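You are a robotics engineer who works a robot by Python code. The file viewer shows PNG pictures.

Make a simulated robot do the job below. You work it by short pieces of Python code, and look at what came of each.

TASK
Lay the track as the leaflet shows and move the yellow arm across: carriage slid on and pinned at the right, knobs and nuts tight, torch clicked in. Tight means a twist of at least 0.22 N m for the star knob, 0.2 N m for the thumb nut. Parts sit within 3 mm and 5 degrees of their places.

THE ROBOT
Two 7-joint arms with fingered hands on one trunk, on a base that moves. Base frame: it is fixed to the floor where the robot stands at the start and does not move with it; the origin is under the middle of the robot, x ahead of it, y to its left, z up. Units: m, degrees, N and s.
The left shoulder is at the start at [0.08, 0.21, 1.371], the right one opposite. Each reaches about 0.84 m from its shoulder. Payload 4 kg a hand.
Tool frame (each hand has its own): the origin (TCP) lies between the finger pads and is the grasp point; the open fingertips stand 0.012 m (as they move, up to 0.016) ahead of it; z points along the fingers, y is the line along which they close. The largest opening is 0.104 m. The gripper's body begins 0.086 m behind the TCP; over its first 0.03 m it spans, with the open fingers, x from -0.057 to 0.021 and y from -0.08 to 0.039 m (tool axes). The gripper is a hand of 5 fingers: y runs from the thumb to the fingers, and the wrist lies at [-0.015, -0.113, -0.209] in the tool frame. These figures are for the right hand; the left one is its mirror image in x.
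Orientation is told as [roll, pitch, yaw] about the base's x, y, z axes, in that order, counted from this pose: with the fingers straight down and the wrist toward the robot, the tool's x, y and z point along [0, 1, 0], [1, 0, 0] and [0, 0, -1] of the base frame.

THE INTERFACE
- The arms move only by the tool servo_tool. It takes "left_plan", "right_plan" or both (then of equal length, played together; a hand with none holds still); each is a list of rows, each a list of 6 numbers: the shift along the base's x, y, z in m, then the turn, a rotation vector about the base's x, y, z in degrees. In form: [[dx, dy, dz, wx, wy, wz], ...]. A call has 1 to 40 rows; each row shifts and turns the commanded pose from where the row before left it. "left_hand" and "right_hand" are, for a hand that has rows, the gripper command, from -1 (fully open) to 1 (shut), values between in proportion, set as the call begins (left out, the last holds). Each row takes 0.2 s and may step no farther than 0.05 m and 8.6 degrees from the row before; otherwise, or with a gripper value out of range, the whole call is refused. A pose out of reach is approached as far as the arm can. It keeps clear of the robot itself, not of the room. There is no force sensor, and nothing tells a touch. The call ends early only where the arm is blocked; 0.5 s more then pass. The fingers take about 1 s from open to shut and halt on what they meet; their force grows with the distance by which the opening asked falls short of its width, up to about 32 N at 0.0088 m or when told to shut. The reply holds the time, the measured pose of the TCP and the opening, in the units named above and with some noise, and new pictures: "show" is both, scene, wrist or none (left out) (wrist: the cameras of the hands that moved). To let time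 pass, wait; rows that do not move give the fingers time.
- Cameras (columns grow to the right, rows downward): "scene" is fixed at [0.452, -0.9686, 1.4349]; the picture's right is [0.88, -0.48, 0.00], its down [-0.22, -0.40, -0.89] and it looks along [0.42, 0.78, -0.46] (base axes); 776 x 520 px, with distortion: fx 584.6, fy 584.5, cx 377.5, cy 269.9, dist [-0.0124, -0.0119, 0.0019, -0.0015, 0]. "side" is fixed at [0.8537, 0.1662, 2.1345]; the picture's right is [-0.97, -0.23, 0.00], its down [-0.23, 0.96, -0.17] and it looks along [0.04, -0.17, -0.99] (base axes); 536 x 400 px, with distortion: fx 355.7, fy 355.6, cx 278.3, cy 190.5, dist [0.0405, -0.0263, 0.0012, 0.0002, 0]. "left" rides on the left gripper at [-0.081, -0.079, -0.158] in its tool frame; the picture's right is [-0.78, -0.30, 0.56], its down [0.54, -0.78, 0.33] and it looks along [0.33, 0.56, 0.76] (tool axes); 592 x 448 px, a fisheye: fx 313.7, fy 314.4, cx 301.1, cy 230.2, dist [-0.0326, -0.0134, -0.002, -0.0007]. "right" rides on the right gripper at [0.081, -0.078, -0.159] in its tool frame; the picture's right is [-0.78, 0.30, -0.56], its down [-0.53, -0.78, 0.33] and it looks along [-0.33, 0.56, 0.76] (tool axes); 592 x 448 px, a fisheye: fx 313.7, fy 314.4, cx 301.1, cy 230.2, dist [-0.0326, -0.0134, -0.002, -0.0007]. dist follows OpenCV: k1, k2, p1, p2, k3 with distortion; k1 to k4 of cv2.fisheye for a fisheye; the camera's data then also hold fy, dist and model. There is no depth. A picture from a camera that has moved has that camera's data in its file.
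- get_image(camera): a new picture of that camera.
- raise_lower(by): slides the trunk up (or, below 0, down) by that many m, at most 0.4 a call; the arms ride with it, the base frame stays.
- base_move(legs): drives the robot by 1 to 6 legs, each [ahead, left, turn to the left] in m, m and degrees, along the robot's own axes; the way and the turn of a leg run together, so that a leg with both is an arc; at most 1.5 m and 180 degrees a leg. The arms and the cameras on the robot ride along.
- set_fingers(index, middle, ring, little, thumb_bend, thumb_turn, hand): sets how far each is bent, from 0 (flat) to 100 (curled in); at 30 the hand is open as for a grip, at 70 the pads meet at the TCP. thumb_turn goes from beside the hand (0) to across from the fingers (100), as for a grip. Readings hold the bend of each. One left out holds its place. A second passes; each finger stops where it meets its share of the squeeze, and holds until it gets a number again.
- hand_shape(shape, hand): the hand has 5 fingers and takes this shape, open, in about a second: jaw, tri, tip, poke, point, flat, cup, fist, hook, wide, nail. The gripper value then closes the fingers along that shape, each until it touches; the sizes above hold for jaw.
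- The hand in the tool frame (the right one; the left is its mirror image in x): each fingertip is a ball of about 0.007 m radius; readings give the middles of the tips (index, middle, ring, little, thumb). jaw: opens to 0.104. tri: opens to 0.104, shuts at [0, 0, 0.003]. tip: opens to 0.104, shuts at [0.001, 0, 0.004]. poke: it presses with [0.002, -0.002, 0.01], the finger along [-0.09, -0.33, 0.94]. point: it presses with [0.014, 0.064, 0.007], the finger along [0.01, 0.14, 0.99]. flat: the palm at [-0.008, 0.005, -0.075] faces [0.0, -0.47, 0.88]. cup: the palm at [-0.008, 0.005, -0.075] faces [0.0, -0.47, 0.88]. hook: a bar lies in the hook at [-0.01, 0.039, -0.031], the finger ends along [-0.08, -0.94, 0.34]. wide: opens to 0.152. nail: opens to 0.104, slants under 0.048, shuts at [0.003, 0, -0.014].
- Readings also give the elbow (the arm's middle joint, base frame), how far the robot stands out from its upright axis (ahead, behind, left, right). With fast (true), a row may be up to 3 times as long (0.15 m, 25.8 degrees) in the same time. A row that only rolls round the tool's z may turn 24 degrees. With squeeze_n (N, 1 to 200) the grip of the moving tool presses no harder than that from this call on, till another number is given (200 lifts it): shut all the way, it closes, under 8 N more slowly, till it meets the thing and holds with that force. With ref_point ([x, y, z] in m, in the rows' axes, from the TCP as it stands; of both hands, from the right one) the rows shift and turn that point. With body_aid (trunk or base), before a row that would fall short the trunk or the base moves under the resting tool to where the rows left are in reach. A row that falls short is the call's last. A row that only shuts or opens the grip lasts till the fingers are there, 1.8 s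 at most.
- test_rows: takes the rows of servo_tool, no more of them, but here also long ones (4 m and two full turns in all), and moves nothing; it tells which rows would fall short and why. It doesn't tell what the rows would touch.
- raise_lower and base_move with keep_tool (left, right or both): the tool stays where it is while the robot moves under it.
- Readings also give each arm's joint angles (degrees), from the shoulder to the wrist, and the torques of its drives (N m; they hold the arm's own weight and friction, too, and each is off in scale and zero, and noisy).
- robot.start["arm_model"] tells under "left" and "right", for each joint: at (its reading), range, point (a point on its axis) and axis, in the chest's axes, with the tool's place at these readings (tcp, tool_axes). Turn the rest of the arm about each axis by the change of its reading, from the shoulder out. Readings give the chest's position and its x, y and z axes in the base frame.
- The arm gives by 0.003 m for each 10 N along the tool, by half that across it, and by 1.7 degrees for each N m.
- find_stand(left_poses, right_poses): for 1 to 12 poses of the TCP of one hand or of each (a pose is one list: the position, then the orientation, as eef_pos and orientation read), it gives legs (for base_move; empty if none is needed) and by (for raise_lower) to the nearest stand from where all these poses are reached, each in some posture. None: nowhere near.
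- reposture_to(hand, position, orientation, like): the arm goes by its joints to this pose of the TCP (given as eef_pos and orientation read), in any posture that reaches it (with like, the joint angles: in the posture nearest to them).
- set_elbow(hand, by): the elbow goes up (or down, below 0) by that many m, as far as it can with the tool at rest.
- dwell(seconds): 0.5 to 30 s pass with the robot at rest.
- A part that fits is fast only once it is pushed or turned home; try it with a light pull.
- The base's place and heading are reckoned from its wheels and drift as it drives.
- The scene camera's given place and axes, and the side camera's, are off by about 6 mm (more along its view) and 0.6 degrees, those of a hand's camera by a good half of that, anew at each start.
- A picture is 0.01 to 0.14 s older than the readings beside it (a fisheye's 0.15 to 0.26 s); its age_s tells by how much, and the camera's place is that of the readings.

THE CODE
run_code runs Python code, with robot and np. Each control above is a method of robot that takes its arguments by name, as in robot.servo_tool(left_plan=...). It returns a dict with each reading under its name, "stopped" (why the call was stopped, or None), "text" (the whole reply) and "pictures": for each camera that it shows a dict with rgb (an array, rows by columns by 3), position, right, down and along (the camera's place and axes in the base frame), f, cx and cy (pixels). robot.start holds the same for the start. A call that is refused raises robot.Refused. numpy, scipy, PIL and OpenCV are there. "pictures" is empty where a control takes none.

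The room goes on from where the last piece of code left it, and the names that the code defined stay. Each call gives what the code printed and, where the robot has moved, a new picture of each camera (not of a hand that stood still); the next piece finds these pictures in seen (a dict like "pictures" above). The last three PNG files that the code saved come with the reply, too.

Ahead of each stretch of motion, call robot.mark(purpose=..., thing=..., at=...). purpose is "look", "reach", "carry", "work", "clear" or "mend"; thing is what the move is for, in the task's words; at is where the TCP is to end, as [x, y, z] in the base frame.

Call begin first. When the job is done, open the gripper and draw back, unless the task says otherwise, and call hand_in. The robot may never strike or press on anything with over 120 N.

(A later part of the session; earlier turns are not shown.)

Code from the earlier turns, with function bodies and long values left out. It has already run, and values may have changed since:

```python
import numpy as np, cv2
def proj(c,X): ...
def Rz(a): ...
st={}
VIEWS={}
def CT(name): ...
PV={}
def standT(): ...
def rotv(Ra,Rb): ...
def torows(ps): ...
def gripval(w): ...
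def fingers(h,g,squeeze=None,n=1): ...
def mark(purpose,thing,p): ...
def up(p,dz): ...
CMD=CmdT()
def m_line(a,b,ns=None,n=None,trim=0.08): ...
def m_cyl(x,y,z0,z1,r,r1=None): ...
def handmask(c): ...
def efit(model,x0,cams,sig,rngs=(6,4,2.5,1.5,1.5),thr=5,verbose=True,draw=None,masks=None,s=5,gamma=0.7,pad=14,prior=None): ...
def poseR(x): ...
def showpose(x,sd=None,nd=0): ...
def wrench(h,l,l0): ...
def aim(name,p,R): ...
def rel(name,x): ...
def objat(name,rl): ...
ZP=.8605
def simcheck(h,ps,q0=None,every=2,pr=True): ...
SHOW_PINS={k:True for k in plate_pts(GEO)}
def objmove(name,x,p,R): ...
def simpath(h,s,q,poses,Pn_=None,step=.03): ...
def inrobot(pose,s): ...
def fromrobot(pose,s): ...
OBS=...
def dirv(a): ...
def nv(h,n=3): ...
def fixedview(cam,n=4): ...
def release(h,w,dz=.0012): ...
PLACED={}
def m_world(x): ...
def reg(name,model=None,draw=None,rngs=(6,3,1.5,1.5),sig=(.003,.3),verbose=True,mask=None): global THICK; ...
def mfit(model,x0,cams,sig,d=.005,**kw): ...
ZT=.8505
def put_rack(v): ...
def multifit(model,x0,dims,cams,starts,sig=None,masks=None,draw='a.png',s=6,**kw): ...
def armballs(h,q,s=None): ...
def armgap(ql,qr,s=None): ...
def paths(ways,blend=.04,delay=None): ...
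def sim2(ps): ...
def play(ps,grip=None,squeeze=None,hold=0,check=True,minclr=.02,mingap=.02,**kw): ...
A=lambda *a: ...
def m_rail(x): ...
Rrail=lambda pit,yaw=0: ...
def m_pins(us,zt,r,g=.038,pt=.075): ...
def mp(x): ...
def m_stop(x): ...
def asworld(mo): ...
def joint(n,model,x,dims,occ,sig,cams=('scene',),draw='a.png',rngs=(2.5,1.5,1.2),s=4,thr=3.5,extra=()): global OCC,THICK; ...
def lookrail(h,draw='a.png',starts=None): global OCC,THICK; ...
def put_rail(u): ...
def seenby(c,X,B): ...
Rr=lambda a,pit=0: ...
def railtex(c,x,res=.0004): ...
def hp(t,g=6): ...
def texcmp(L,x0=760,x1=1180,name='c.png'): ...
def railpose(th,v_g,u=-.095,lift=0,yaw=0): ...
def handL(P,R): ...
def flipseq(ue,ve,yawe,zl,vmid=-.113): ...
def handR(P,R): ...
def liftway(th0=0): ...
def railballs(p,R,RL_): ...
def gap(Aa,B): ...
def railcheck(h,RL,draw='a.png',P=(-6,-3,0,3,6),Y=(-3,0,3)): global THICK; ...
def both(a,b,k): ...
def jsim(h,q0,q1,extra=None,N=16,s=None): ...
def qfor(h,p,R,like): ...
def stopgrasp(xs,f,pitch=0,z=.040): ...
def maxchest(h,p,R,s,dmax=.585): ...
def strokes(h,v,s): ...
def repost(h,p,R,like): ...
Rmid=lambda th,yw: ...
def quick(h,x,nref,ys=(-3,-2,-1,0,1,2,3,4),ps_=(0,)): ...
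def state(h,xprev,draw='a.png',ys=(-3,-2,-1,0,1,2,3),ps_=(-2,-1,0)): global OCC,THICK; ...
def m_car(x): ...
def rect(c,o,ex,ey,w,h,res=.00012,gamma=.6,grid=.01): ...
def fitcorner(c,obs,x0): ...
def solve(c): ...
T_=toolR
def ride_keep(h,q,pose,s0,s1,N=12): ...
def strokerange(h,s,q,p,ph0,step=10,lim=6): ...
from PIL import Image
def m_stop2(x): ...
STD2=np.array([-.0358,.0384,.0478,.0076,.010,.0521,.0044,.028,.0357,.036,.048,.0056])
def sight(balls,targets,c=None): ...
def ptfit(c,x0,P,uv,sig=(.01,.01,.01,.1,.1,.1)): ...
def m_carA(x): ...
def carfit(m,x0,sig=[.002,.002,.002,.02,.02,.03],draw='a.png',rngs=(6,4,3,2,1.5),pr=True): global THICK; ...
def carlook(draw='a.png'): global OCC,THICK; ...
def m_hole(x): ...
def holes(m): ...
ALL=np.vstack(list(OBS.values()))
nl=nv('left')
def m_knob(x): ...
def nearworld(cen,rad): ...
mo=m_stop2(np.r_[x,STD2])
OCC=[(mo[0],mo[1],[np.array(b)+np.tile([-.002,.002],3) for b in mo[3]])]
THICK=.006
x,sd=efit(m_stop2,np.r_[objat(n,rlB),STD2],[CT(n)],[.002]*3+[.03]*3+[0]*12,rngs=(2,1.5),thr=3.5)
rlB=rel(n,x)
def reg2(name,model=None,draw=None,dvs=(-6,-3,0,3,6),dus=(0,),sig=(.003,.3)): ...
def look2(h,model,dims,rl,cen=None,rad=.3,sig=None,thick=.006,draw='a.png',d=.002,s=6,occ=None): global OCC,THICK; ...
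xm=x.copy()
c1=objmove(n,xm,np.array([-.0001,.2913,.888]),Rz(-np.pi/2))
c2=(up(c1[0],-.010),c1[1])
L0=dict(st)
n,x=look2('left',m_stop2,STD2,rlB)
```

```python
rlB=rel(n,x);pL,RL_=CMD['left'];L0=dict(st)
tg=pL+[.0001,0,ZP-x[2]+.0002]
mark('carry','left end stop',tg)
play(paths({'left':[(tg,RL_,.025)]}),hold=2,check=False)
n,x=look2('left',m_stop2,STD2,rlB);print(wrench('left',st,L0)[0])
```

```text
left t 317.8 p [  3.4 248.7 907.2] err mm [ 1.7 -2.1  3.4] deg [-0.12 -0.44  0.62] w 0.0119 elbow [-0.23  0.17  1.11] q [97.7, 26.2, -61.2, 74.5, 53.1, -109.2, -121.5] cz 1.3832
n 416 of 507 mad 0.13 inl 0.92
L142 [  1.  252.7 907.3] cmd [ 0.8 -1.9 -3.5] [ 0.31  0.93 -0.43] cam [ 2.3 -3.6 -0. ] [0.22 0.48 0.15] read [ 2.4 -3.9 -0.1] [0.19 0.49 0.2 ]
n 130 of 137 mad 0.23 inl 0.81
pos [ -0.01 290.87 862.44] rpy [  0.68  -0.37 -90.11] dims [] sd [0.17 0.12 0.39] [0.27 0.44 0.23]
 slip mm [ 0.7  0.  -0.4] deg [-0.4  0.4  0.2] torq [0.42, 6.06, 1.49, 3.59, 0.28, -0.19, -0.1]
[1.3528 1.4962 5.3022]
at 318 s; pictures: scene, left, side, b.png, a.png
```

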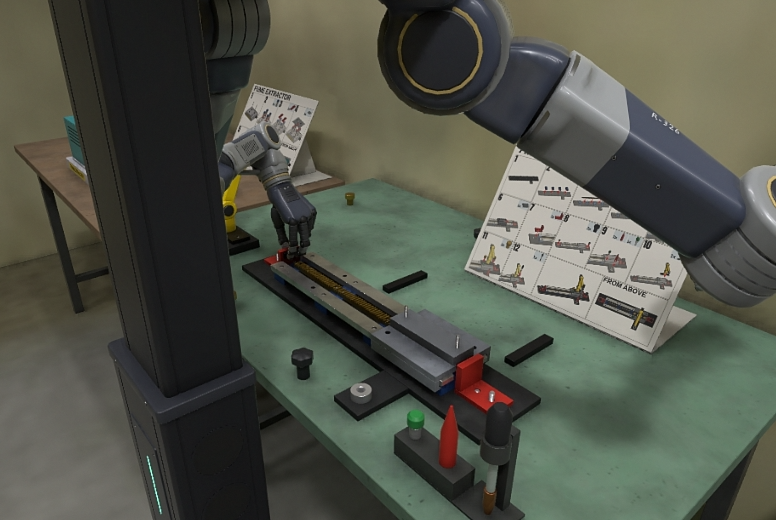

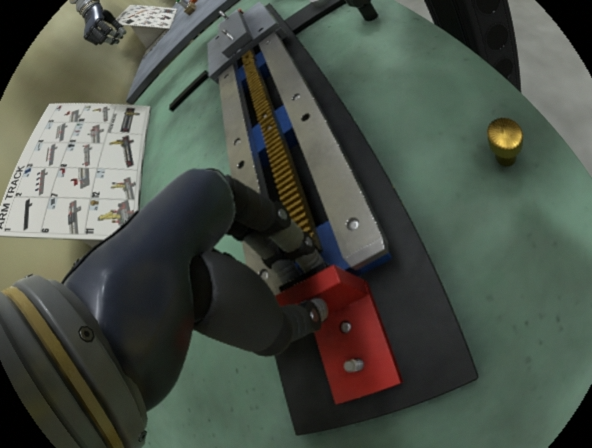

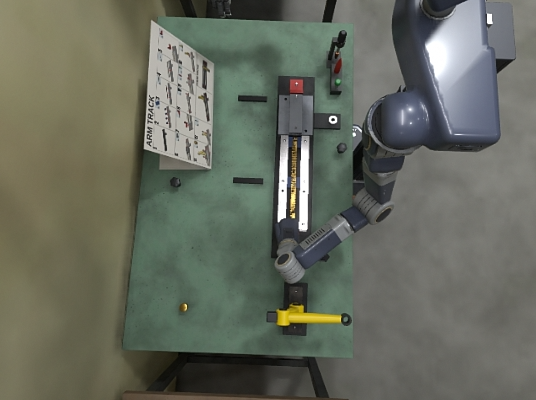

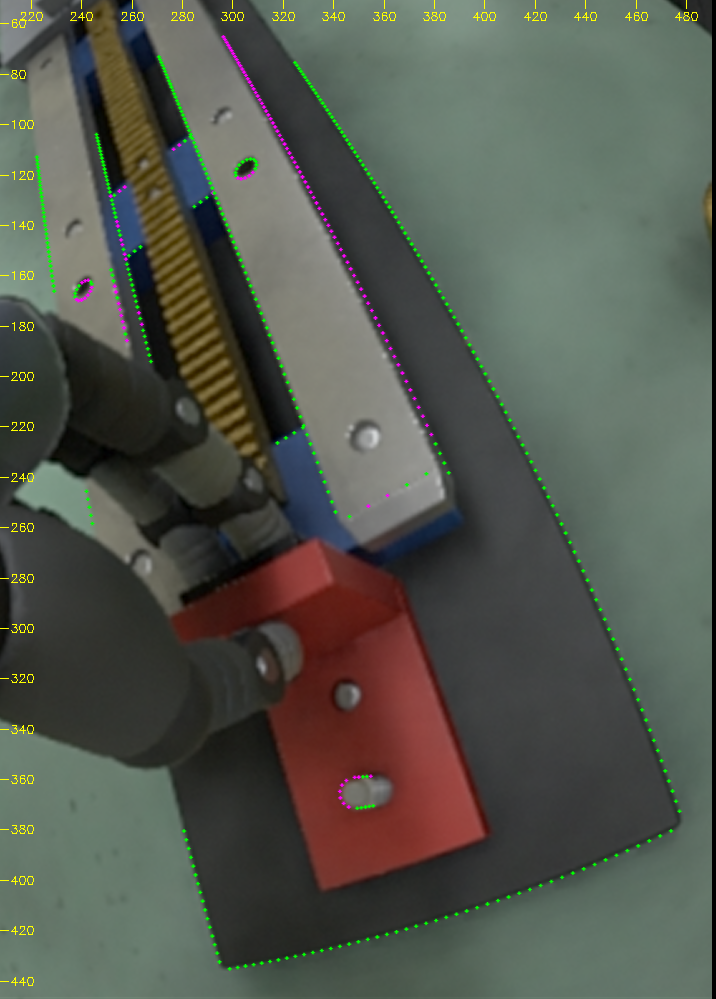

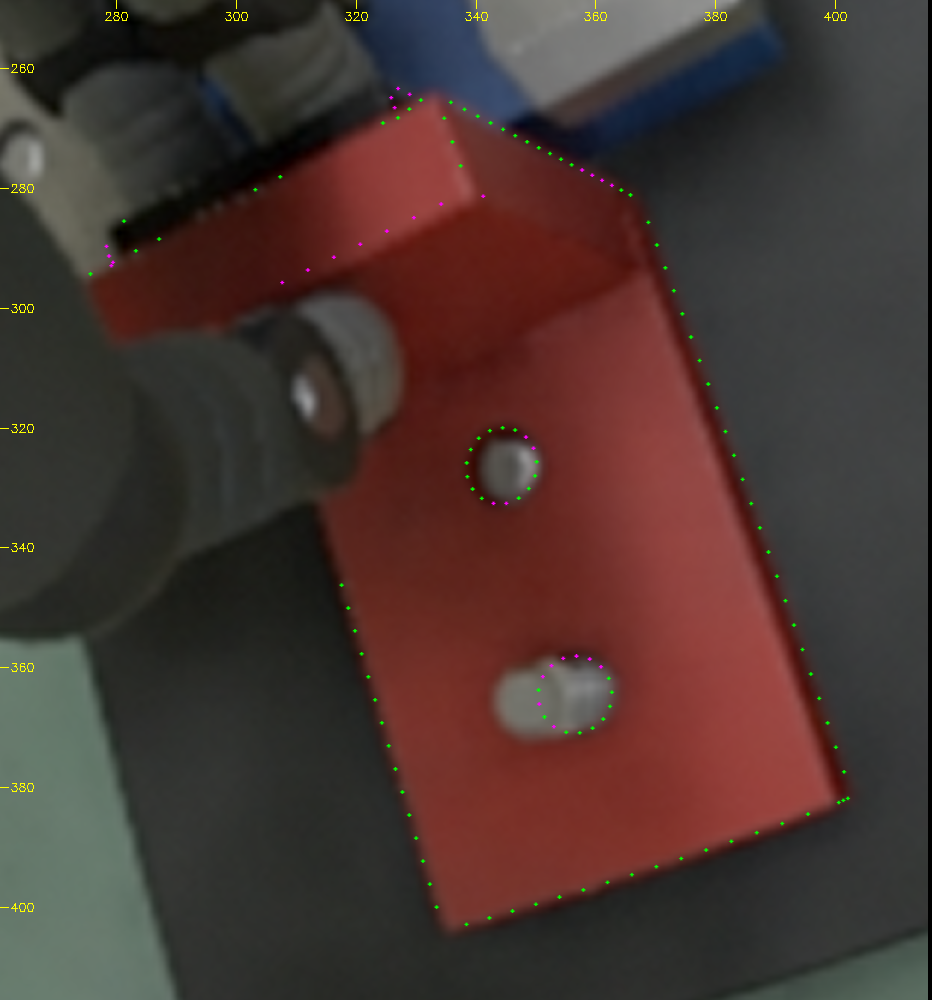

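```python
XL=np.r_[0,.2909,.862,0,0,np.radians(-90.1),STD2];nLS=n
def sideviews(P,k=6,minang=0,maxang=90,names=None,w=.03,h=(-.005,.055),res=.0002,gamma=.5):
    out=[]
    for nm,v in VIEWS.items():
        if v['cam'] not in('left','right') or (names and nm not in names): continue
        try: c=CT(nm)
        except Exception: continue
        X=P+[0,0,np.mean(h)];r=X-c['position'];d=np.linalg.norm(r);el=np.degrees(np.arcsin(-r[2]/d))
        if r@c['along']/d<.55 or not minang<=el<=maxang: continue
        uv=proj(c,X[None])[0]
        if 25<uv[0]<567 and 25<uv[1]<423 and not handmask(c)[int(uv[1]),int(uv[0])]: out.append((round(d,3),nm,round(el)))
    out.sort();out=out[:k];print(out);ims=[]
    for d,nm,el in out:
        c=CT(nm);r=P-c['position'];e=np.cross(r,[0,0,1.]);e/=np.linalg.norm(e);ims.append(rect(c,P,e,np.array([0,0,1.]),(-w,w),h,res=res,gamma=gamma))
    return ims,out
print(handmask(CT(n)).mean())
a,_=sideviews(np.array([-.170,-.058,ZT]),5,0,40,h=(-.01,.06));b,_=sideviews(np.array([.418,.092,ZT]),5,0,55,h=(-.01,.06));c_,_=sideviews(np.array([-.161,.216,ZT]),5,0,50,h=(-.01,.06))
W=max(len(a),len(b),len(c_));Image.fromarray(np.vstack([np.hstack((r*5)[:W]) for r in(a,b,c_) if r])).save('a.png')
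```

```text
0.25314460666023164
[(np.float64(0.308), 'L33', 34), (np.float64(0.327), 'L32', 39), (np.float64(0.345), 'R111', 35), (np.float64(0.359), 'R109', 37)]
[(np.float64(0.252), 'L19', 24), (np.float64(0.276), 'L18', 33), (np.float64(0.327), 'L3', 22), (np.float64(0.358), 'L2', 32), (np.float64(0.361), 'L5', 19)]
[]
at 318 s; pictures: a.png
```

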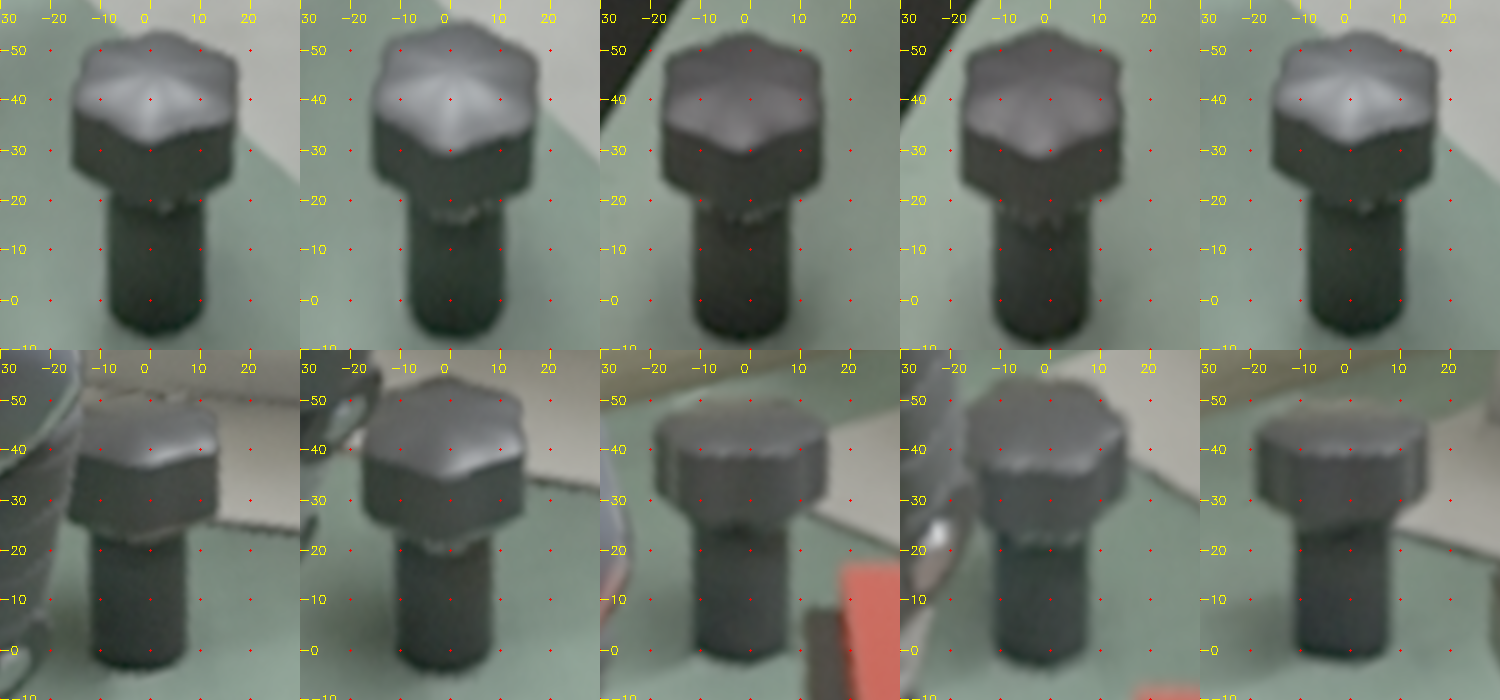

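```python
def m_knob(x):
    r0,a,H,Hb,rs=x[6:11];ex,ey,ez=np.eye(3);E=[]
    t=np.linspace(0,2*np.pi,37);rr=r0+a*np.cos(6*t)+.25*a*np.cos(12*t);P=np.c_[rr*np.cos(t),rr*np.sin(t),np.zeros(37)]
    for i in range(36):
        nrm=np.cross(P[i+1]-P[i],ez);nrm/=np.linalg.norm(nrm)
        E.append(m_line(P[i]+[0,0,H],P[i+1]+[0,0,H],[ez,nrm],n=2,trim=.25))
        E.append(m_line(P[i]+[0,0,Hb],P[i+1]+[0,0,Hb],[-ez,nrm],n=2,trim=.25))
    E+=m_cyl(0,0,.001,Hb-.001,rs)
    t=np.linspace(0,2*np.pi,25);P=np.c_[rs*np.cos(t),rs*np.sin(t),np.zeros(25)]
    for i in range(24):
        nrm=np.cross(P[i+1]-P[i],ez);nrm/=np.linalg.norm(nrm);E.append(m_line(P[i],P[i+1],[-ez,nrm],n=2,trim=.25))
    q=r0*.72;B=[(-q,q,-q,q,Hb+.0005,H-.0005),(-r0*.9,r0*.9,-r0*.42,r0*.42,Hb+.0005,H-.0005),(-r0*.42,r0*.42,-r0*.9,r0*.9,Hb+.0005,H-.0005),(-rs*.7,rs*.7,-rs*.7,rs*.7,.0005,Hb)]
    return x[:3],poseR(x),E,B
KND=np.array([.0166,.0012,.043,.030,.0095]);THICK=.003
cams=[CT(k) for k in('L19','L18',nl,'L137')]
xk,sd=efit(m_knob,np.r_[.419,.092,ZT,0,0,np.radians(-10),KND],cams,[.004,.004,0,0,0,.1,.002,.001,.003,.003,.001],rngs=(5,3,2,1.5,1.2),thr=2.5,cadj=(.003,.01),draw='a.png',s=7);print((xk*1000).round(1),np.degrees(xk[5]),(sd*1000).round(2),(np.array(LASTADJ)[:,:3]*1000).round(1))
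```

```text
n 363 of 399 mad 0.16 inl 0.92
[ 420.5   91.3  850.5    0.     0.  -215.1   16.7    1.1   44.4   29.4   10.1] -12.321581986085388 [1.46 1.5  0.   0.   0.   9.19 0.14 0.08 0.34 0.26 0.1 ] [[-0.5  0.6  0.4]
 [ 0.5  1.2 -0.3]
 [ 1.2 -2.1 -2.1]
 [-2.   0.7 -0.6]]
at 318 s; pictures: a.png
```

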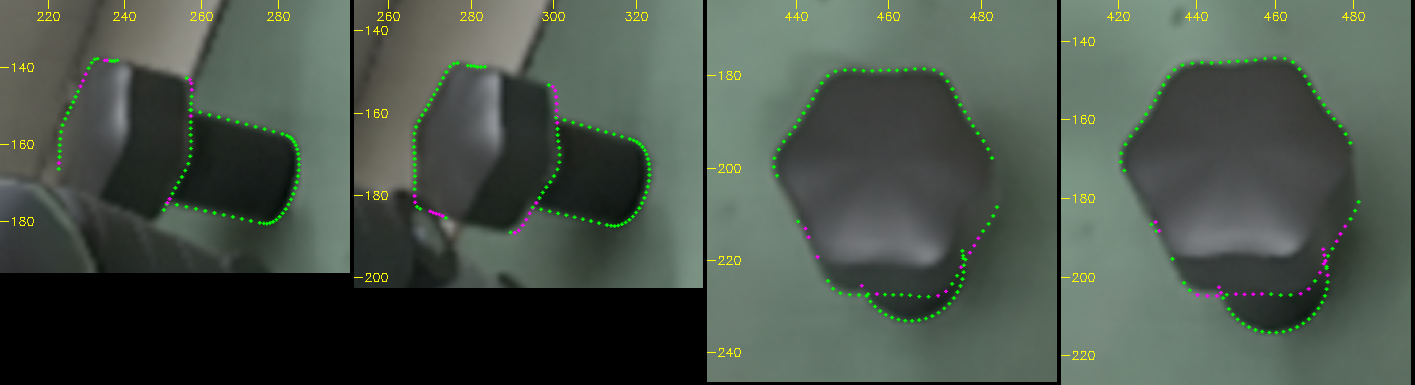

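```python
KND=np.array([.0167,.0011,.0443,.0296,.010]);XK2=np.r_[.420,.0915,ZT,0,0,np.radians(-12.3),KND]
PLACED['stopL']=(asworld(m_stop2(XL)),[(-.024,.024,.2526,.327,0,.009),(-.024,.024,.2526,.2626,0,.0534)]);SHOW_PINS['sL']=False;SHOW_PINS['stL']=False
pL,RL_=CMD['left'];mark('clear','left end stop',up(pL,.04))
release('left',.029,.002)
def knobgrasp(x,ph,dz=.0407,dy=.0015):
    return x[:3]+[0,0,dz]-dy*dirv(ph),T_(ph)
gK=knobgrasp(XK2,-12.3);pL,RL_=CMD['left']
ps=paths({'left':[(up(pL,.035),RL_,.12),(np.array([.2,.2,.945]),T_(-45),.22),(up(gK[0],.03),gK[1],.18)]});sim2(ps);print(robot.test_rows(left_plan=torows(ps['left'])+[[0,0,-.032,0,0,0]])['text'][:100])
mark('reach','star knob',gK[0])
play({'left':ps['left'][:4]},check=False)
play({'left':ps['left'][3:]},grip={'left':gripval(.054)},hold=3,check=False)
n=nv('left');THICK=.003
xk,sd=mfit(m_knob,XK2,[CT(n)],[.005,.005,.002,0,0,.1]+[0]*5,d=.003,thr=2.5,draw='a.png',s=8,masks=[handmask(CT(n))]);showpose(xk[:6],sd);print(rel(n,xk)[0]*1000)
```

```text
sim: min clr 0.032 at row 14 elbow [0.02 0.15 1.19] | min margin 3 at 1 [  95.   28.  -59.   79.   56. -112. -114.] | max err 0.0 | end [ 21.  52. -44.  31.  45. -40. -17.] [0.02 0.15 1.19]
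 rows 15 arm gap 0.27 at 0 (np.int64(0), np.int64(0)) end 0.27
every row is in reach
left fingertips at the last pose, as now bent (base frame): [[1.282, -0.005, 0
left t 320.5 p [ 51.9 235.9 942.7] err mm [ 1.  -2.3  0.8] deg [-0.12 -0.23  0.6 ] w 0.0284 elbow [-0.21  0.18  1.11] q [89.9, 26.9, -55.1, 78.9, 57.2, -107.0, -105.0] cz 1.3836
left t 323.6 p [420.6  90.5 921.8] err mm [ 2.1 -1.3  0.6] deg [ 0.15 -0.24  0.52] w 0.0519 elbow [0.01 0.15 1.18] q [21.1, 50.4, -42.9, 33.7, 41.5, -40.8, -15.1] cz 1.3844
n 99 of 102 mad 0.19 inl 0.94
pos [424.65  89.54 848.96] rpy [  0.     0.   -12.35] dims [] sd [0.29 0.2  0.57] [0.   0.   0.84]
[ 0.0887  2.7306 72.0859]
at 324 s; pictures: scene, left, side, a.png
```

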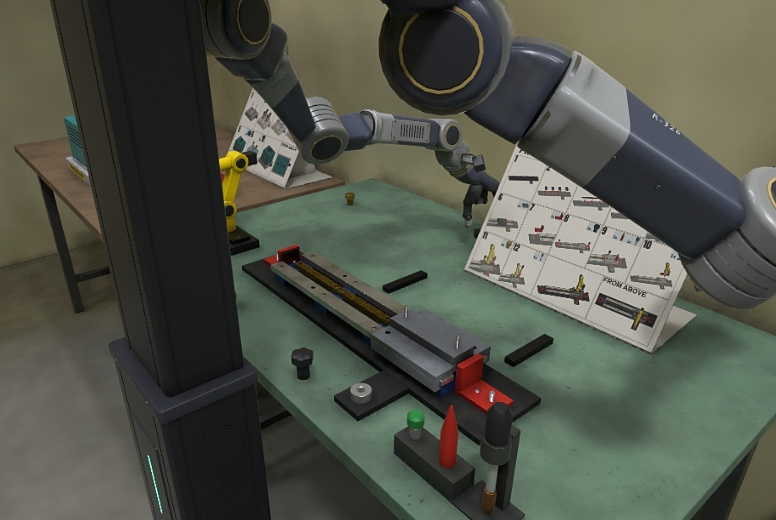

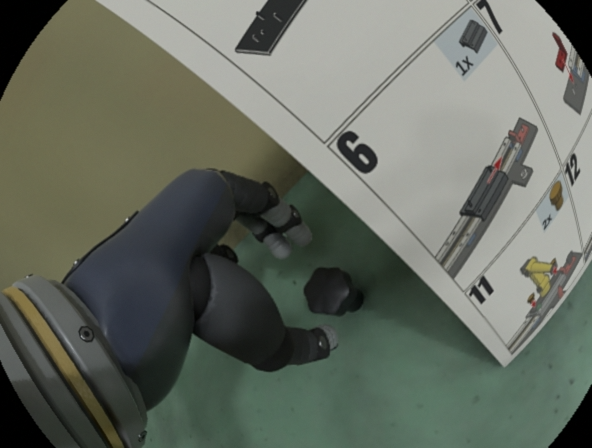

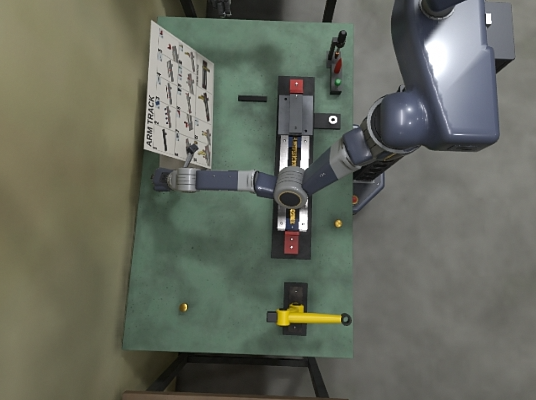

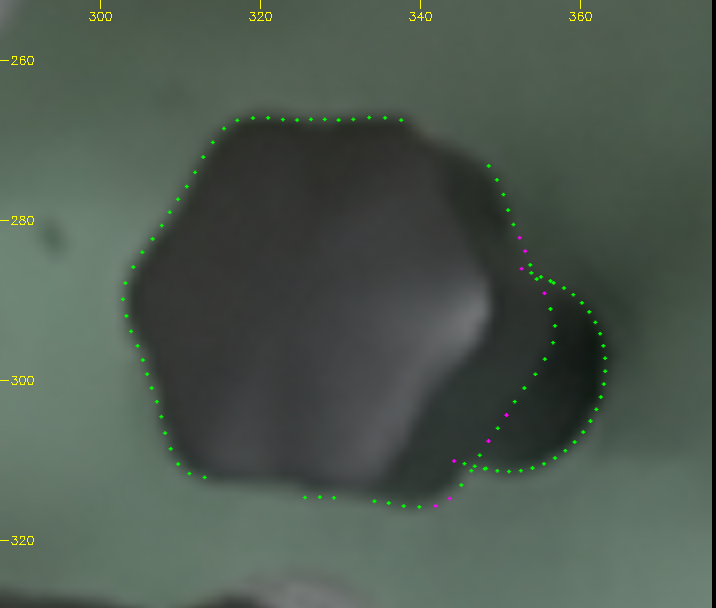

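```python
xk2=xk.copy();xk2[:3]+=(xk[:3]-CT(n)['position'])*((.8497-xk[2])/(xk[2]-CT(n)['position'][2]))
g=knobgrasp(xk2,np.degrees(xk[5])+1);c=aim(n,*g);print(c[0]-CMD['left'][0])
mark('reach','star knob',c[0])
play(paths({'left':[(c[0],c[1],.05)]}),hold=2)
n=nv('left');THICK=.003
xk,sd=mfit(m_knob,xk2,[CT(n)],[.003,.003,.002,0,0,.05]+[0]*5,d=.002,thr=2.5,draw='b.png',s=8,masks=[handmask(CT(n))]);showpose(xk[:6],sd);r=rel(n,xk);print(r[0]*1000)
if abs(r[0][0])<.0025 and abs(r[0][1]-.0015)<.0025 and abs(r[0][2]-.0407)<.003:
    fingers('left',1,14,1)
    n=nv('left');xk,sd=mfit(m_knob,xk,[CT(n)],[.002,.002,.002,.03,.03,.08]+[0]*5,d=.0015,thr=2.5,draw='a.png',s=8,masks=[handmask(CT(n))]);showpose(xk[:6],sd);rlK=rel(n,xk);print(rlK[0]*1000)
```

```text
[ 0.0012 -0.     -0.0306]
 sim: min clr 0.031 at row 3 elbow [0.03 0.13 1.19] | min margin 19 at 3 [ 16.  53. -40.  21.  48. -34. -24.] | max err 0.0 | end [ 16.  53. -40.  21.  48. -34. -24.] [0.03 0.13 1.19]
 rows 4 arm gap 0.27 at 3 (np.int64(0), np.int64(0)) end 0.27
left t 325.6 p [420.6  89.9 892.5] err mm [ 0.9 -1.9  1.9] deg [0.14 0.05 0.36] w 0.0519 elbow [0.02 0.14 1.18] q [17.1, 51.7, -40.5, 23.6, 45.9, -35.2, -20.7] cz 1.3844
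n 101 of 104 mad 0.24 inl 0.78
pos [423.6   89.28 850.82] rpy [  0.     0.   -12.26] dims [] sd [0.27 0.2  0.46] [0.   0.   0.85]
[-0.0714  1.4506 40.5995]
left t 327.3 p [420.8  89.6 892.1] err mm [ 1.2 -2.3  1.5] deg [0.14 0.05 0.46] w 0.0291 elbow [0.02 0.14 1.18] q [17.0, 51.8, -40.5, 23.4, 46.0, -35.1, -20.8] cz 1.3844
[60.0, 59.0, 98.0, 99.0, 58.0, 100.0] [[-0.009, 0.0199, 0.0043], [0.0088, 0.0206, 0.0044], [0.0248, -0.0073, -0.0603], [0.036, -0.0071, -0.0668], [-0.0001, -0.0227, 0.003]]
n 62 of 66 mad 0.15 inl 0.98
pos [423.73  90.18 848.94] rpy [ -0.38   0.89 -14.15] dims [] sd [0.32 0.24 0.66] [0.37 0.39 1.08]
[ 1.1783  1.1441 42.1479]
at 327 s; pictures: scene, left, side, b.png, a.png
```

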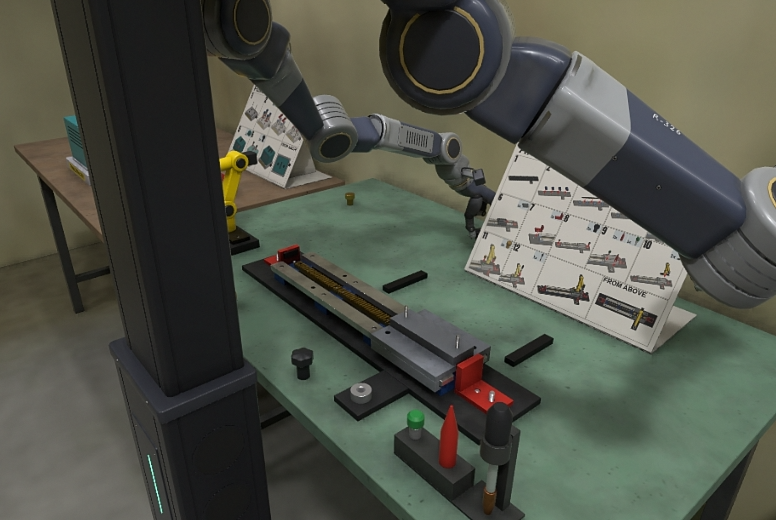

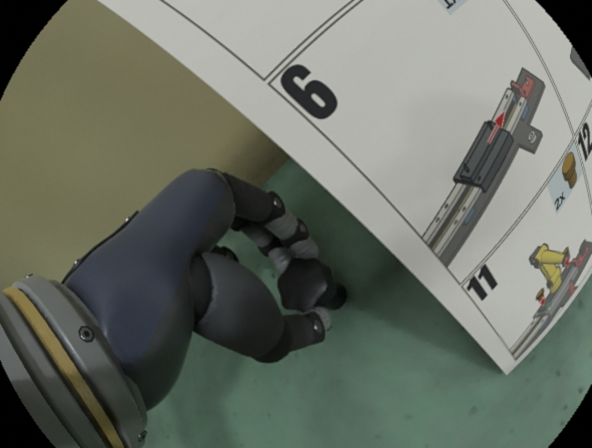

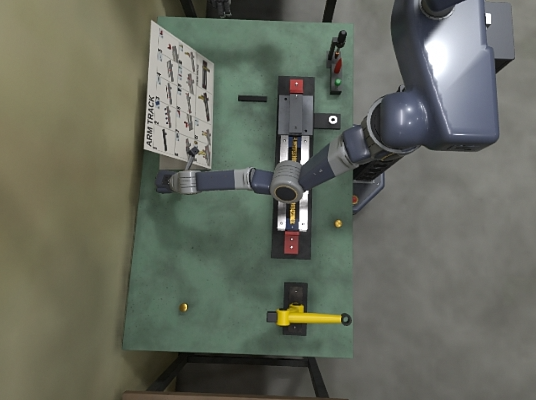

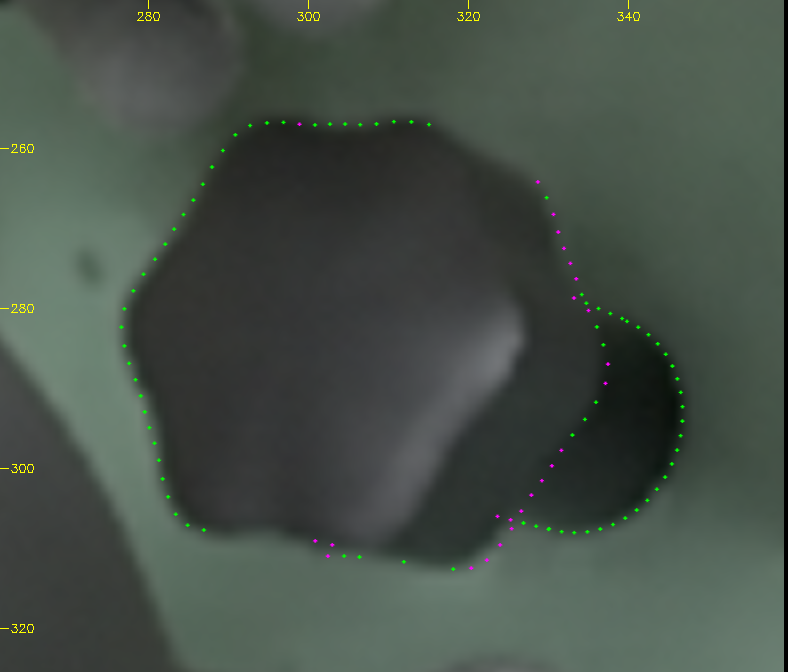

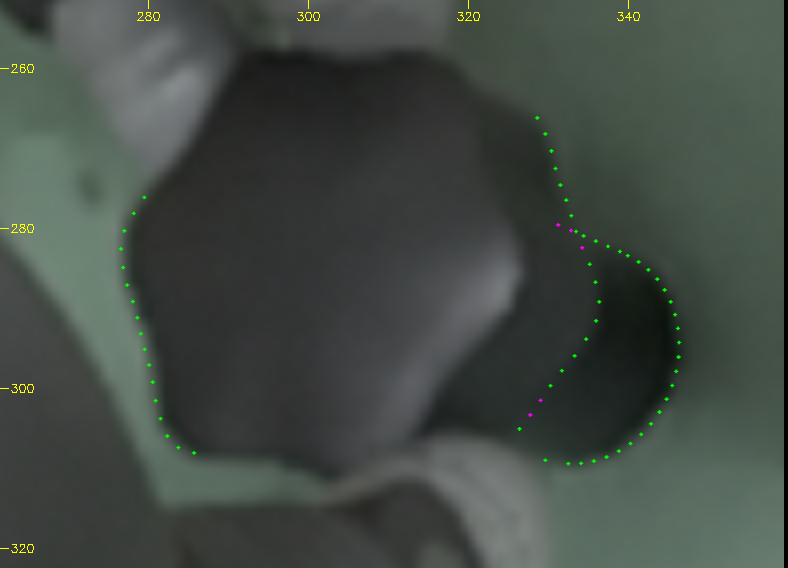

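```python
rlK=(np.array([.0003,.0011,.0408]),T_(-11.3).T@Rz(np.radians(-12.6)))
THICK=.003;best=None
for ph in(0,15,30,45):
    x,sd=efit(m_knob,np.r_[-.170,-.058,ZT,0,0,np.radians(ph),KND],[CT(k) for k in('L33','L32','R111','R109')],[.004,.004,0,0,0,.3]+[0]*5,rngs=(4,3,2,1.5,1.2),thr=2.5,cadj=(.001,.01),verbose=False)
    if best is None or LASTINL>best[0]: best=(LASTINL,x)
XK1=best[1];showpose(XK1[:6],np.zeros(6))
a,_=sideviews(np.array([-.150,-.359,ZT]),4,0,62,w=.035,h=(-.01,.15),res=.0003);b,_=sideviews(np.array([-.151,-.300,ZT]),4,0,62,w=.035,h=(-.01,.15),res=.0003)
cs=fixedview('scene');P=np.array([-.15,-.36,ZT]);r=P-cs['position'];e=np.cross(r,[0,0,1.]);e/=np.linalg.norm(e)
Image.fromarray(np.hstack(a+b)).save('a.png') if a+b else None
Image.fromarray(rect(cs,P,np.array([0,-1.,0]),np.array([0,0,1.]),(-.10,.12),(-.02,.2),res=.00022,gamma=.6)).save('b.png')
```

```text
pos [-171.59  -58.42  850.5 ] rpy [ 0.    0.   47.91] dims [] sd [0. 0. 0.] [0. 0. 0.]
[(np.float64(0.372), 'L83', 52), (np.float64(0.505), 'R1', 56)]
[(np.float64(0.191), 'L20', 37), (np.float64(0.321), 'R123', 61), (np.float64(0.321), 'R126', 61), (np.float64(0.339), 'L83', 60)]
at 327 s; pictures: a.png, b.png
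```

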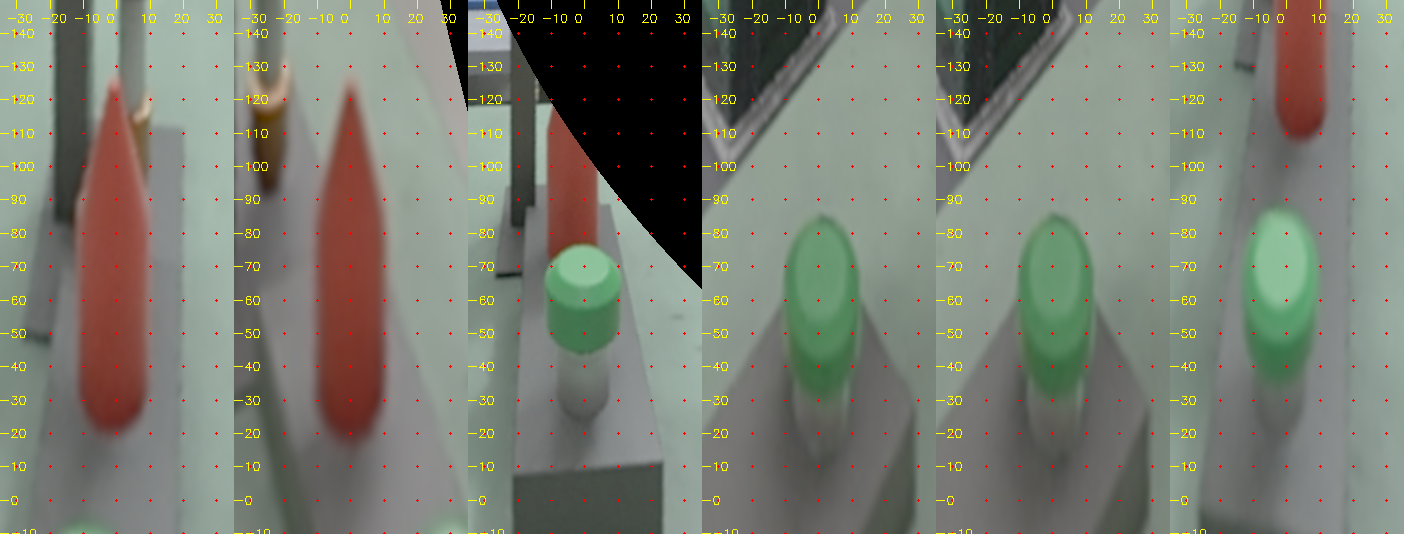

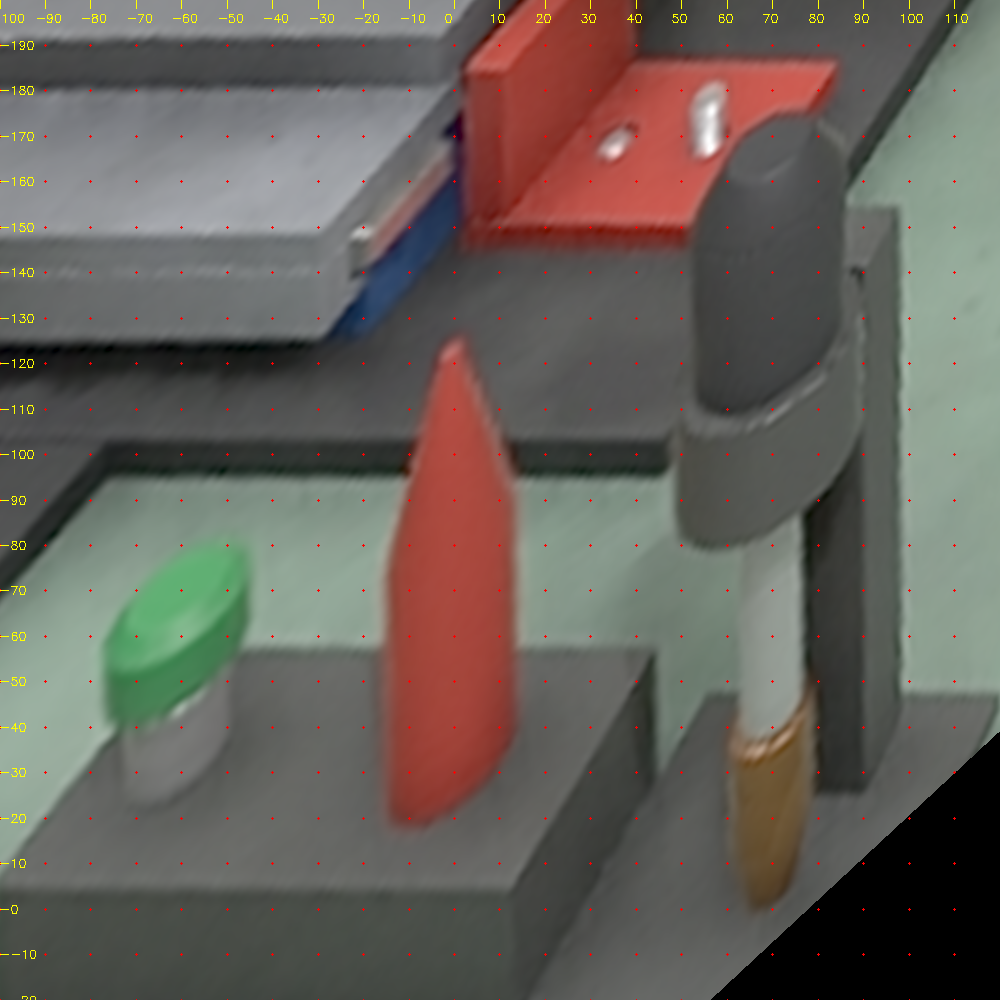

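```python
Ns=tuple(standT());ql=np.array(st['left_joint angles']);qr=np.array(st['right_joint angles']);pL,RL_=CMD['left'];pR,RR=CMD['right']
SL=np.array([0,.3048,.914]);SR=np.array([0,-.3048,.914]);K1=XK1[:3]+[0,0,.0407];SP=np.array([-.150,-.359,.932]);BU=np.array([-.1402,-.170,.926]);PN=np.array([-.151,-.300,.914]);PH=np.array([-.038,-.1105,.939])
OBSx=np.vstack([OBS[k] for k in('yellow','leaf','torch','wall')])
f=lambda r:(r['clr'],r['col'],r['mg'],r['j'],float(r['err']))
for s in[(-.48,0,0,1.384),(-.51,0,0,1.384),(-.51,-.04,0,1.384),(-.54,0,0,1.384)]:
    print(s)
    hv=(up(SL,.045),T_(90));rp=fromrobot(inrobot(hv,s),Ns)
    q,r=simpath('left',Ns,ql,[(pL,RL_),(up(pL,.04),RL_),(np.array([.3,.17,.95]),T_(10)),rp]);print('  L ride',rp[0].round(3),q.round(),f(r))
    q,r=simpath('left',s,q,[hv,(SL,T_(90))]);print('  L stroke',strokerange('left',s,q,SL,90))
    for ph in(-12,48):
        hv=(up(K1,.085),T_(ph));rp=fromrobot(inrobot(hv,s),Ns)
        q,r=simpath('right',Ns,qr,[(pR,RR),rp]);a=f(r)
        q,r=simpath('right',s,q,[hv,(K1,T_(ph))]);print('  R K1',ph,rp[0].round(3),a,q.round(),f(r))
        q,r=simpath('right',s,q,[(K1,T_(ph)),(up(K1,.10),T_(ph)),(up(SR,.07),T_(120)),(SR,T_(120))]);print('     ->SR',q.round(),f(r),strokerange('right',s,q,SR,120))
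    q,r=simpath('right',s,q,[(SR,T_(120)),(SR,T_(0))])
    for ph,ti in((0,-28),(20,-28),(-20,-28)):
        R=T_(ph,ti);q2,r=simpath('right',s,q,[(SR,T_(0)),(up(SR,.07),T_(0)),(up(SP,.07),R),(SP,R),(up(SP,.04),R),(up(BU,.04),R),(BU,R)],OBSx);print('  spike',ph,ti,(R@[-.015,-.113,-.209]).round(2),q2.round(),f(r))
```

```text
(-0.48, 0, 0, 1.384)
  L ride [0.212 0.148 0.959] [  23.   25.  -37.   78.  -22. -105.   96.] (32, 225, 10, 6, 0.1)
  L stroke [(120, 6), (-160, 7)]
  R K1 -12 [ 0.04  -0.215  0.977] (38, 157, 0, 1, 0.1) [  78.   21. -147.  102.  -26.  -81.   87.] (200, 162, 0, 3, 0.0)
     ->SR [  38.   67. -108.   30.  123.  -85. -134.] (95, 161, 0, 3, 0.1) [(160, 7), (30, 3)]
  R K1 48 [ 0.04  -0.215  0.977] (72, 198, 1, 1, 0.0) [ 105.   29. -147.  105.   20.  -44.   -7.] (192, 199, 0, 3, 0.0)
     ->SR [  38.   58.  -74.   30.   89.  -93. -131.] (95, 198, 1, 3, 0.1) [(160, 7), (-110, 6)]
  spike 0 -28 [-0.11  0.08  0.19] [  90.   23. -146.  106.  -33.  -88.   50.] (30, 174, 0, 1, 0.0)
  spike 20 -28 [-0.14  0.04  0.19] [  80.   39. -147.  111.  -26.  -75.   51.] (33, 185, 0, 1, 0.5)
  spike -20 -28 [-0.08  0.12  0.19] [  88.   11. -137.   99.  -38.  -99.   56.] (25, 135, 0, 1, 0.1)
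(-0.51, 0, 0, 1.384)
  L ride [0.242 0.148 0.959] [  19.   31.  -35.   70.  -19. -103.   98.] (32, 237, 12, 6, 0.1)
  L stroke [(160, 'err'), (-120, 'err')]
  R K1 -12 [ 0.07  -0.215  0.977] (31, 158, 0, 3, 0.1) [  89.   16. -147.  100.  -27.  -76.   77.] (230, 161, 0, 3, 0.1)
     ->SR [  26.   63.  -86.   10.  106.  -92. -140.] (95, 159, 0, 3, 0.0) [(120, 'err'), (-160, 'err')]
  R K1 48 [ 0.07  -0.215  0.977] (60, 214, 10, 1, 0.0) [  97.   26. -137.  102.   24.  -46.  -11.] (193, 215, 9, 1, 0.0)
     ->SR [  26.   62.  -70.   10.   90.  -94. -140.] (95, 213, 9, 1, 0.1) [(120, 'err'), (-160, 'err')]
  spike 0 -28 [-0.11  0.08  0.19] [  88.   19. -138.  103.  -33.  -84.   44.] (30, 155, 0, 1, 0.1)
  spike 20 -28 [-0.14  0.04  0.19] [  91.   31. -144.  108.  -27.  -69.   36.] (33, 196, 0, 1, 0.1)
  spike -20 -28 [-0.08  0.12  0.19] [  89.    4. -129.   95.  -42.  -93.   48.] (25, 135, 0, 1, 0.1)
(-0.51, -0.04, 0, 1.384)
  L ride [0.242 0.188 0.959] [  25.   31.  -35.   70.  -20. -100.   93.] (32, 239, 15, 6, 0.1)
  L stroke [(160, 'err'), (-110, 'err')]
  R K1 -12 [ 0.07  -0.175  0.977] (24, 147, 1, 3, 0.1) [  88.    8. -147.   95.  -31.  -77.   76.] (230, 148, 0, 3, 0.0)
     ->SR [  27.   59.  -70.   21.   89.  -92. -131.] (95, 143, 0, 3, 0.1) [(140, 'err'), (-160, 7)]
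  R K1 48 [ 0.07  -0.175  0.977] (45, 207, 22, 3, 0.0) [  86.   22. -133.   99.   17.  -47.   -1.] (184, 210, 14, 3, 0.0)
     ->SR [  27.   59.  -70.   21.   90.  -92. -131.] (95, 205, 15, 3, 0.1) [(140, 'err'), (-160, 7)]
  spike 0 -28 [-0.11  0.08  0.19] [  90.   10. -140.   99.  -38.  -85.   42.] (30, 154, 0, 1, 0.1)
  spike 20 -28 [-0.14  0.04  0.19] [  90.   22. -144.  106.  -31.  -72.   34.] (33, 164, 0, 1, 0.1)
  spike -20 -28 [-0.08  0.12  0.19] [ 72. -44. -70.  90. -86. -56.  32.] (25, -12, 14, 1, 0.1)
(-0.54, 0, 0, 1.384)
  L ride [0.272 0.148 0.959] [  16.   37.  -34.   61.  -17. -100.   99.] (32, 246, 14, 6, 0.1)
  L stroke [(140, 'err'), (-100, 'err')]
  R K1 -12 [ 0.1   -0.215  0.977] (26, 159, 8, 3, 0.1) [  91.   11. -141.   96.  -27.  -72.   69.] (230, 169, 5, 3, 0.0)
     ->SR [  20.   65.  -67.    2.   90.  -92. -143.] (95, 152, 6, 3, 9.1) [(120, 'err'), (120, 'err')]
  R K1 48 [ 0.1   -0.215  0.977] (50, 223, 22, 1, 0.0) [  88.   23. -125.   97.   28.  -48.  -15.] (195, 228, 19, 1, 0.0)
     ->SR [  20.   65.  -70.    2.   93.  -92. -143.] (95, 217, 15, 6, 9.1) [(120, 'err'), (120, 'err')]
  spike 0 -28 [-0.11  0.08  0.19] [  88.   13. -130.   99.  -34.  -79.   37.] (30, 173, 0, 1, 0.1)
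  spike 20 -28 [-0.14  0.04  0.19] [  93.   25. -137.  105.  -25.  -65.   27.] (33, 208, 0, 1, 0.1)
  spike -20 -28 [-0.08  0.12  0.19] [  88.   -4. -118.   91.  -48.  -86.   41.] (25, 96, 2, 1, 0.0)
at 327 s; pictures: none, as the robot has not moved
```

```python
for s in[(-.50,-.04,0,1.384),(-.505,-.07,0,1.384),(-.50,-.02,-6,1.384)]:
    print(s)
    hv=(up(SL,.045),T_(90));rp=fromrobot(inrobot(hv,s),Ns)
    q,r=simpath('left',Ns,ql,[(pL,RL_),(up(pL,.04),RL_),(np.array([.3,.17,.95]),T_(10)),rp]);print('  L ride',rp[0].round(3),q.round(),f(r))
    q,r=simpath('left',s,q,[hv,(SL,T_(90))]);print('  L stroke',strokerange('left',s,q,SL,90))
    q,r=simpath('left',s,q,[(SL,T_(90)),(SL,T_(0))])
    for ph in(-10,-30):
        R=T_(ph);q2,r=simpath('left',s,q,[(SL,T_(0)),(up(SL,.09),T_(0)),(up(SP,.07),R),(SP,R)],OBSx);a=(q2.round(),f(r));q2,r=simpath('left',s,q2,[(SP,R),(up(SP,.04),R),(up(BU,.04),T_(-30)),(BU,T_(-30))],OBSx);print('  L spike',ph,a,q2.round(),f(r))
    q2,r=simpath('left',s,q2,[(BU,T_(-30)),(up(BU,.07),T_(-30)),(up(PN,.08),T_(-30)),(PN,T_(-30)),(up(PN,.08),T_(-30)),(up(PH,.05),T_(-60)),(PH,T_(-60))],OBSx);print('  L pin',q2.round(),f(r))
    for ph in(48,108):
        hv=(up(K1,.085),T_(ph));rp=fromrobot(inrobot(hv,s),Ns)
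        q,r=simpath('right',Ns,qr,[(pR,RR),rp]);a=f(r)
        q,r=simpath('right',s,q,[hv,(K1,T_(ph))]);print('  R K1',ph,rp[0].round(3),a,q.round(),f(r))
        q,r=simpath('right',s,q,[(K1,T_(ph)),(up(K1,.10),T_(ph)),(up(SR,.07),T_(120)),(SR,T_(120))]);print('     ->SR',q.round(),f(r),strokerange('right',s,q,SR,120))
    q,r=simpath('right',s,q,[(SR,T_(120)),(SR,T_(60))])
    for ph in(60,90):
        q2,r=simpath('right',s,q,[(SR,T_(60)),(up(SR,.07),T_(60)),(up(PN,.07),T_(ph)),(PN,T_(ph)),(up(PN,.1),T_(ph)),(up(PH,.05),T_(70)),(PH,T_(70))],OBSx);print('  R pin',ph,q2.round(),f(r))
```

```text
(-0.5, -0.04, 0, 1.384)
  L ride [0.232 0.188 0.959] [  26.   29.  -35.   73.  -21. -100.   92.] (32, 235, 14, 6, 0.1)
  L stroke [(170, 7), (-120, 'err')]
  L spike -10 (array([-60.,  56., -53.,  27.,   5., -67.,  85.]), (26, 144, 25, 6, 0.0)) [ -1.  22. -72.  85.  -6. -66.  48.] (29, 216, 36, 6, 0.1)
  L spike -30 (array([-50.,  51., -57.,  40.,   8., -59.,  67.]), (20, 145, 33, 6, 0.0)) [ -1.  22. -71.  85.  -6. -66.  47.] (23, 221, 41, 6, 0.0)
  L pin [ 15.  35. -69.  76.  40. -53. -13.] (78, 225, 36, 6, 0.0)
  R K1 48 [ 0.06  -0.175  0.977] (49, 202, 17, 3, 0.0) [  89.   23. -137.  101.   15.  -47.    0.] (183, 204, 10, 3, 0.0)
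     ->SR [  31.   58.  -70.   27.   88.  -92. -129.] (95, 200, 11, 3, 0.1) [(150, 7), (-120, 6)]
  R K1 108 [ 0.06  -0.175  0.977] (103, 304, 25, 6, 0.0) [ 47.  31. -96.  84.  67. -67. -73.] (128, 286, 42, 6, 0.0)
     ->SR [  31.   59.  -75.   27.   92.  -91. -129.] (95, 293, 18, 6, 0.0) [(150, 7), (-120, 6)]
  R pin 60 [ 46.  39. -84.  81.  64. -58. -44.] (17, 251, 0, 1, 0.0)
  R pin 90 [ 46.  38. -82.  81.  62. -59. -45.] (16, 287, 18, 1, 0.0)
(-0.505, -0.07, 0, 1.384)
  L ride [0.237 0.218 0.959] [ 29.  30. -34.  71. -21. -97.  89.] (32, 238, 17, 6, 0.1)
  L stroke [(160, 'err'), (-100, 'err')]
  L spike -10 (array([-52.,  51., -56.,  40.,   3., -72.,  85.]), (26, 143, 25, 6, 0.0)) [ 11.  18. -77.  90.  -6. -64.  41.] (29, 212, 35, 6, 0.0)
  L spike -30 (array([-42.,  47., -60.,  50.,   6., -62.,  66.]), (20, 144, 34, 6, 0.0)) [ 10.  17. -75.  90.  -7. -64.  40.] (23, 208, 41, 6, 0.0)
  L pin [ 22.  34. -72.  78.  42. -54. -17.] (78, 214, 36, 6, 0.0)
  R K1 48 [ 0.065 -0.145  0.977] (30, 198, 25, 3, 0.0) [  78.   20. -130.   98.   12.  -48.    6.] (176, 202, 17, 3, 0.0)
     ->SR [  28.   57.  -70.   29.   88.  -91. -125.] (95, 196, 18, 6, 0.1) [(160, 7), (-120, 6)]
  R K1 108 [ 0.065 -0.145  0.977] (111, 306, 25, 6, 0.0) [ 38.  33. -92.  81.  68. -64. -70.] (118, 291, 45, 6, 0.0)
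     ->SR [  29.   58.  -74.   29.   93.  -89. -125.] (95, 298, 19, 6, 0.0) [(160, 7), (-120, 6)]
  R pin 60 [ 39.  37. -79.  79.  60. -58. -41.] (17, 239, 0, 1, 0.0)
  R pin 90 [ 39.  38. -81.  79.  61. -57. -41.] (16, 287, 21, 1, 0.0)
(-0.5, -0.02, -6, 1.384)
  L ride [0.195 0.218 0.959] [  32.   25.  -35.   78.  -24. -102.   92.] (32, 223, 13, 6, 0.1)
  L stroke [(120, 6), (-150, 7)]
  L spike -10 (array([-58.,  57., -53.,  25.,   5., -67.,  87.]), (26, 109, 23, 6, 0.0)) [  2.  21. -72.  86.  -8. -68.  51.] (29, 223, 34, 6, 0.1)
  L spike -30 (array([-47.,  52., -57.,  39.,   7., -60.,  69.]), (20, 109, 31, 6, 0.0)) [  1.  21. -71.  86.  -8. -68.  51.] (23, 220, 39, 6, 0.0)
  L pin [ 21.  32. -71.  79.  36. -54.  -9.] (78, 225, 34, 6, 0.0)
  R K1 48 [ 0.062 -0.161  0.977] (41, 209, 25, 3, 0.0) [  81.   22. -130.   99.   21.  -48.   -7.] (189, 212, 17, 3, 0.0)
     ->SR [  15.   63.  -67.    7.   90.  -93. -139.] (95, 207, 15, 6, 0.1) [(120, 'err'), (-150, 'err')]
  R K1 108 [ 0.062 -0.161  0.977] (117, 317, 25, 6, 0.0) [ 39.  34. -92.  80.  71. -68. -77.] (135, 297, 41, 6, 0.0)
     ->SR [  15.   63.  -72.    7.   95.  -92. -139.] (95, 303, 17, 6, 0.1) [(120, 'err'), (-150, 'err')]
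  R pin 60 [ 37.  41. -80.  76.  67. -59. -48.] (17, 262, 12, 1, 0.0)
  R pin 90 [ 38.  42. -82.  76.  68. -58. -48.] (16, 312, 25, 6, 0.0)
at 327 s; pictures: none, as the robot has not moved
```

```python
K=(-.50,-.04,0,1.384)
hvL=(np.array([0,.3048,.950]),T_(130));rpL=fromrobot(inrobot(hvL,K),Ns)
hvR=(up(K1,.085),T_(108));rpR=fromrobot(inrobot(hvR,K),Ns)
ps=paths({'left':[(up(pL,.035),RL_,.1),(np.array([.31,.18,.95]),T_(15),.18),(rpL[0],rpL[1],.18)],'right':[(rpR[0]+[.03,-.08,.02],T_(100),.2),(rpR[0],rpR[1],.15)]})
c,e,g=sim2(ps)
for h in ps: print(h,gap(armballs(h,simcheck(h,ps[h])[-1][4],K),ALL).round(3))
```

```text
sim: min clr 0.032 at row 0 elbow [0.02 0.14 1.19] | min margin 3 at 22 [  13.   43.  -21.   47.  -15. -112.  126.] | max err 0.0001 | end [  13.   43.  -21.   47.  -15. -112.  126.] [-0.01  0.1   1.15]
 sim: min clr 0.101 at row 11 elbow [-0.08 -0.51  1.14] | min margin 25 at 0 [ 54.  62. -68.  58.  92. -90. -88.] | max err 0.0001 | end [ 46.  37. -91.  97.  69. -76. -62.] [-0.08 -0.51  1.14]
 rows 23 arm gap 0.178 at 15 (np.int64(2), np.int64(4)) end 0.186
 sim: min clr 0.032 at row 0 elbow [0.02 0.14 1.19] | min margin 3 at 22 [  13.   43.  -21.   47.  -15. -112.  126.] | max err 0.0001 | end [  13.   43.  -21.   47.  -15. -112.  126.] [-0.01  0.1   1.15]
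left 0.135
 sim: min clr 0.101 at row 11 elbow [-0.08 -0.51  1.14] | min margin 25 at 0 [ 54.  62. -68.  58.  92. -90. -88.] | max err 0.0001 | end [ 46.  37. -91.  97.  69. -76. -62.] [-0.08 -0.51  1.14]
right 0.137
at 327 s; pictures: none, as the robot has not moved
```

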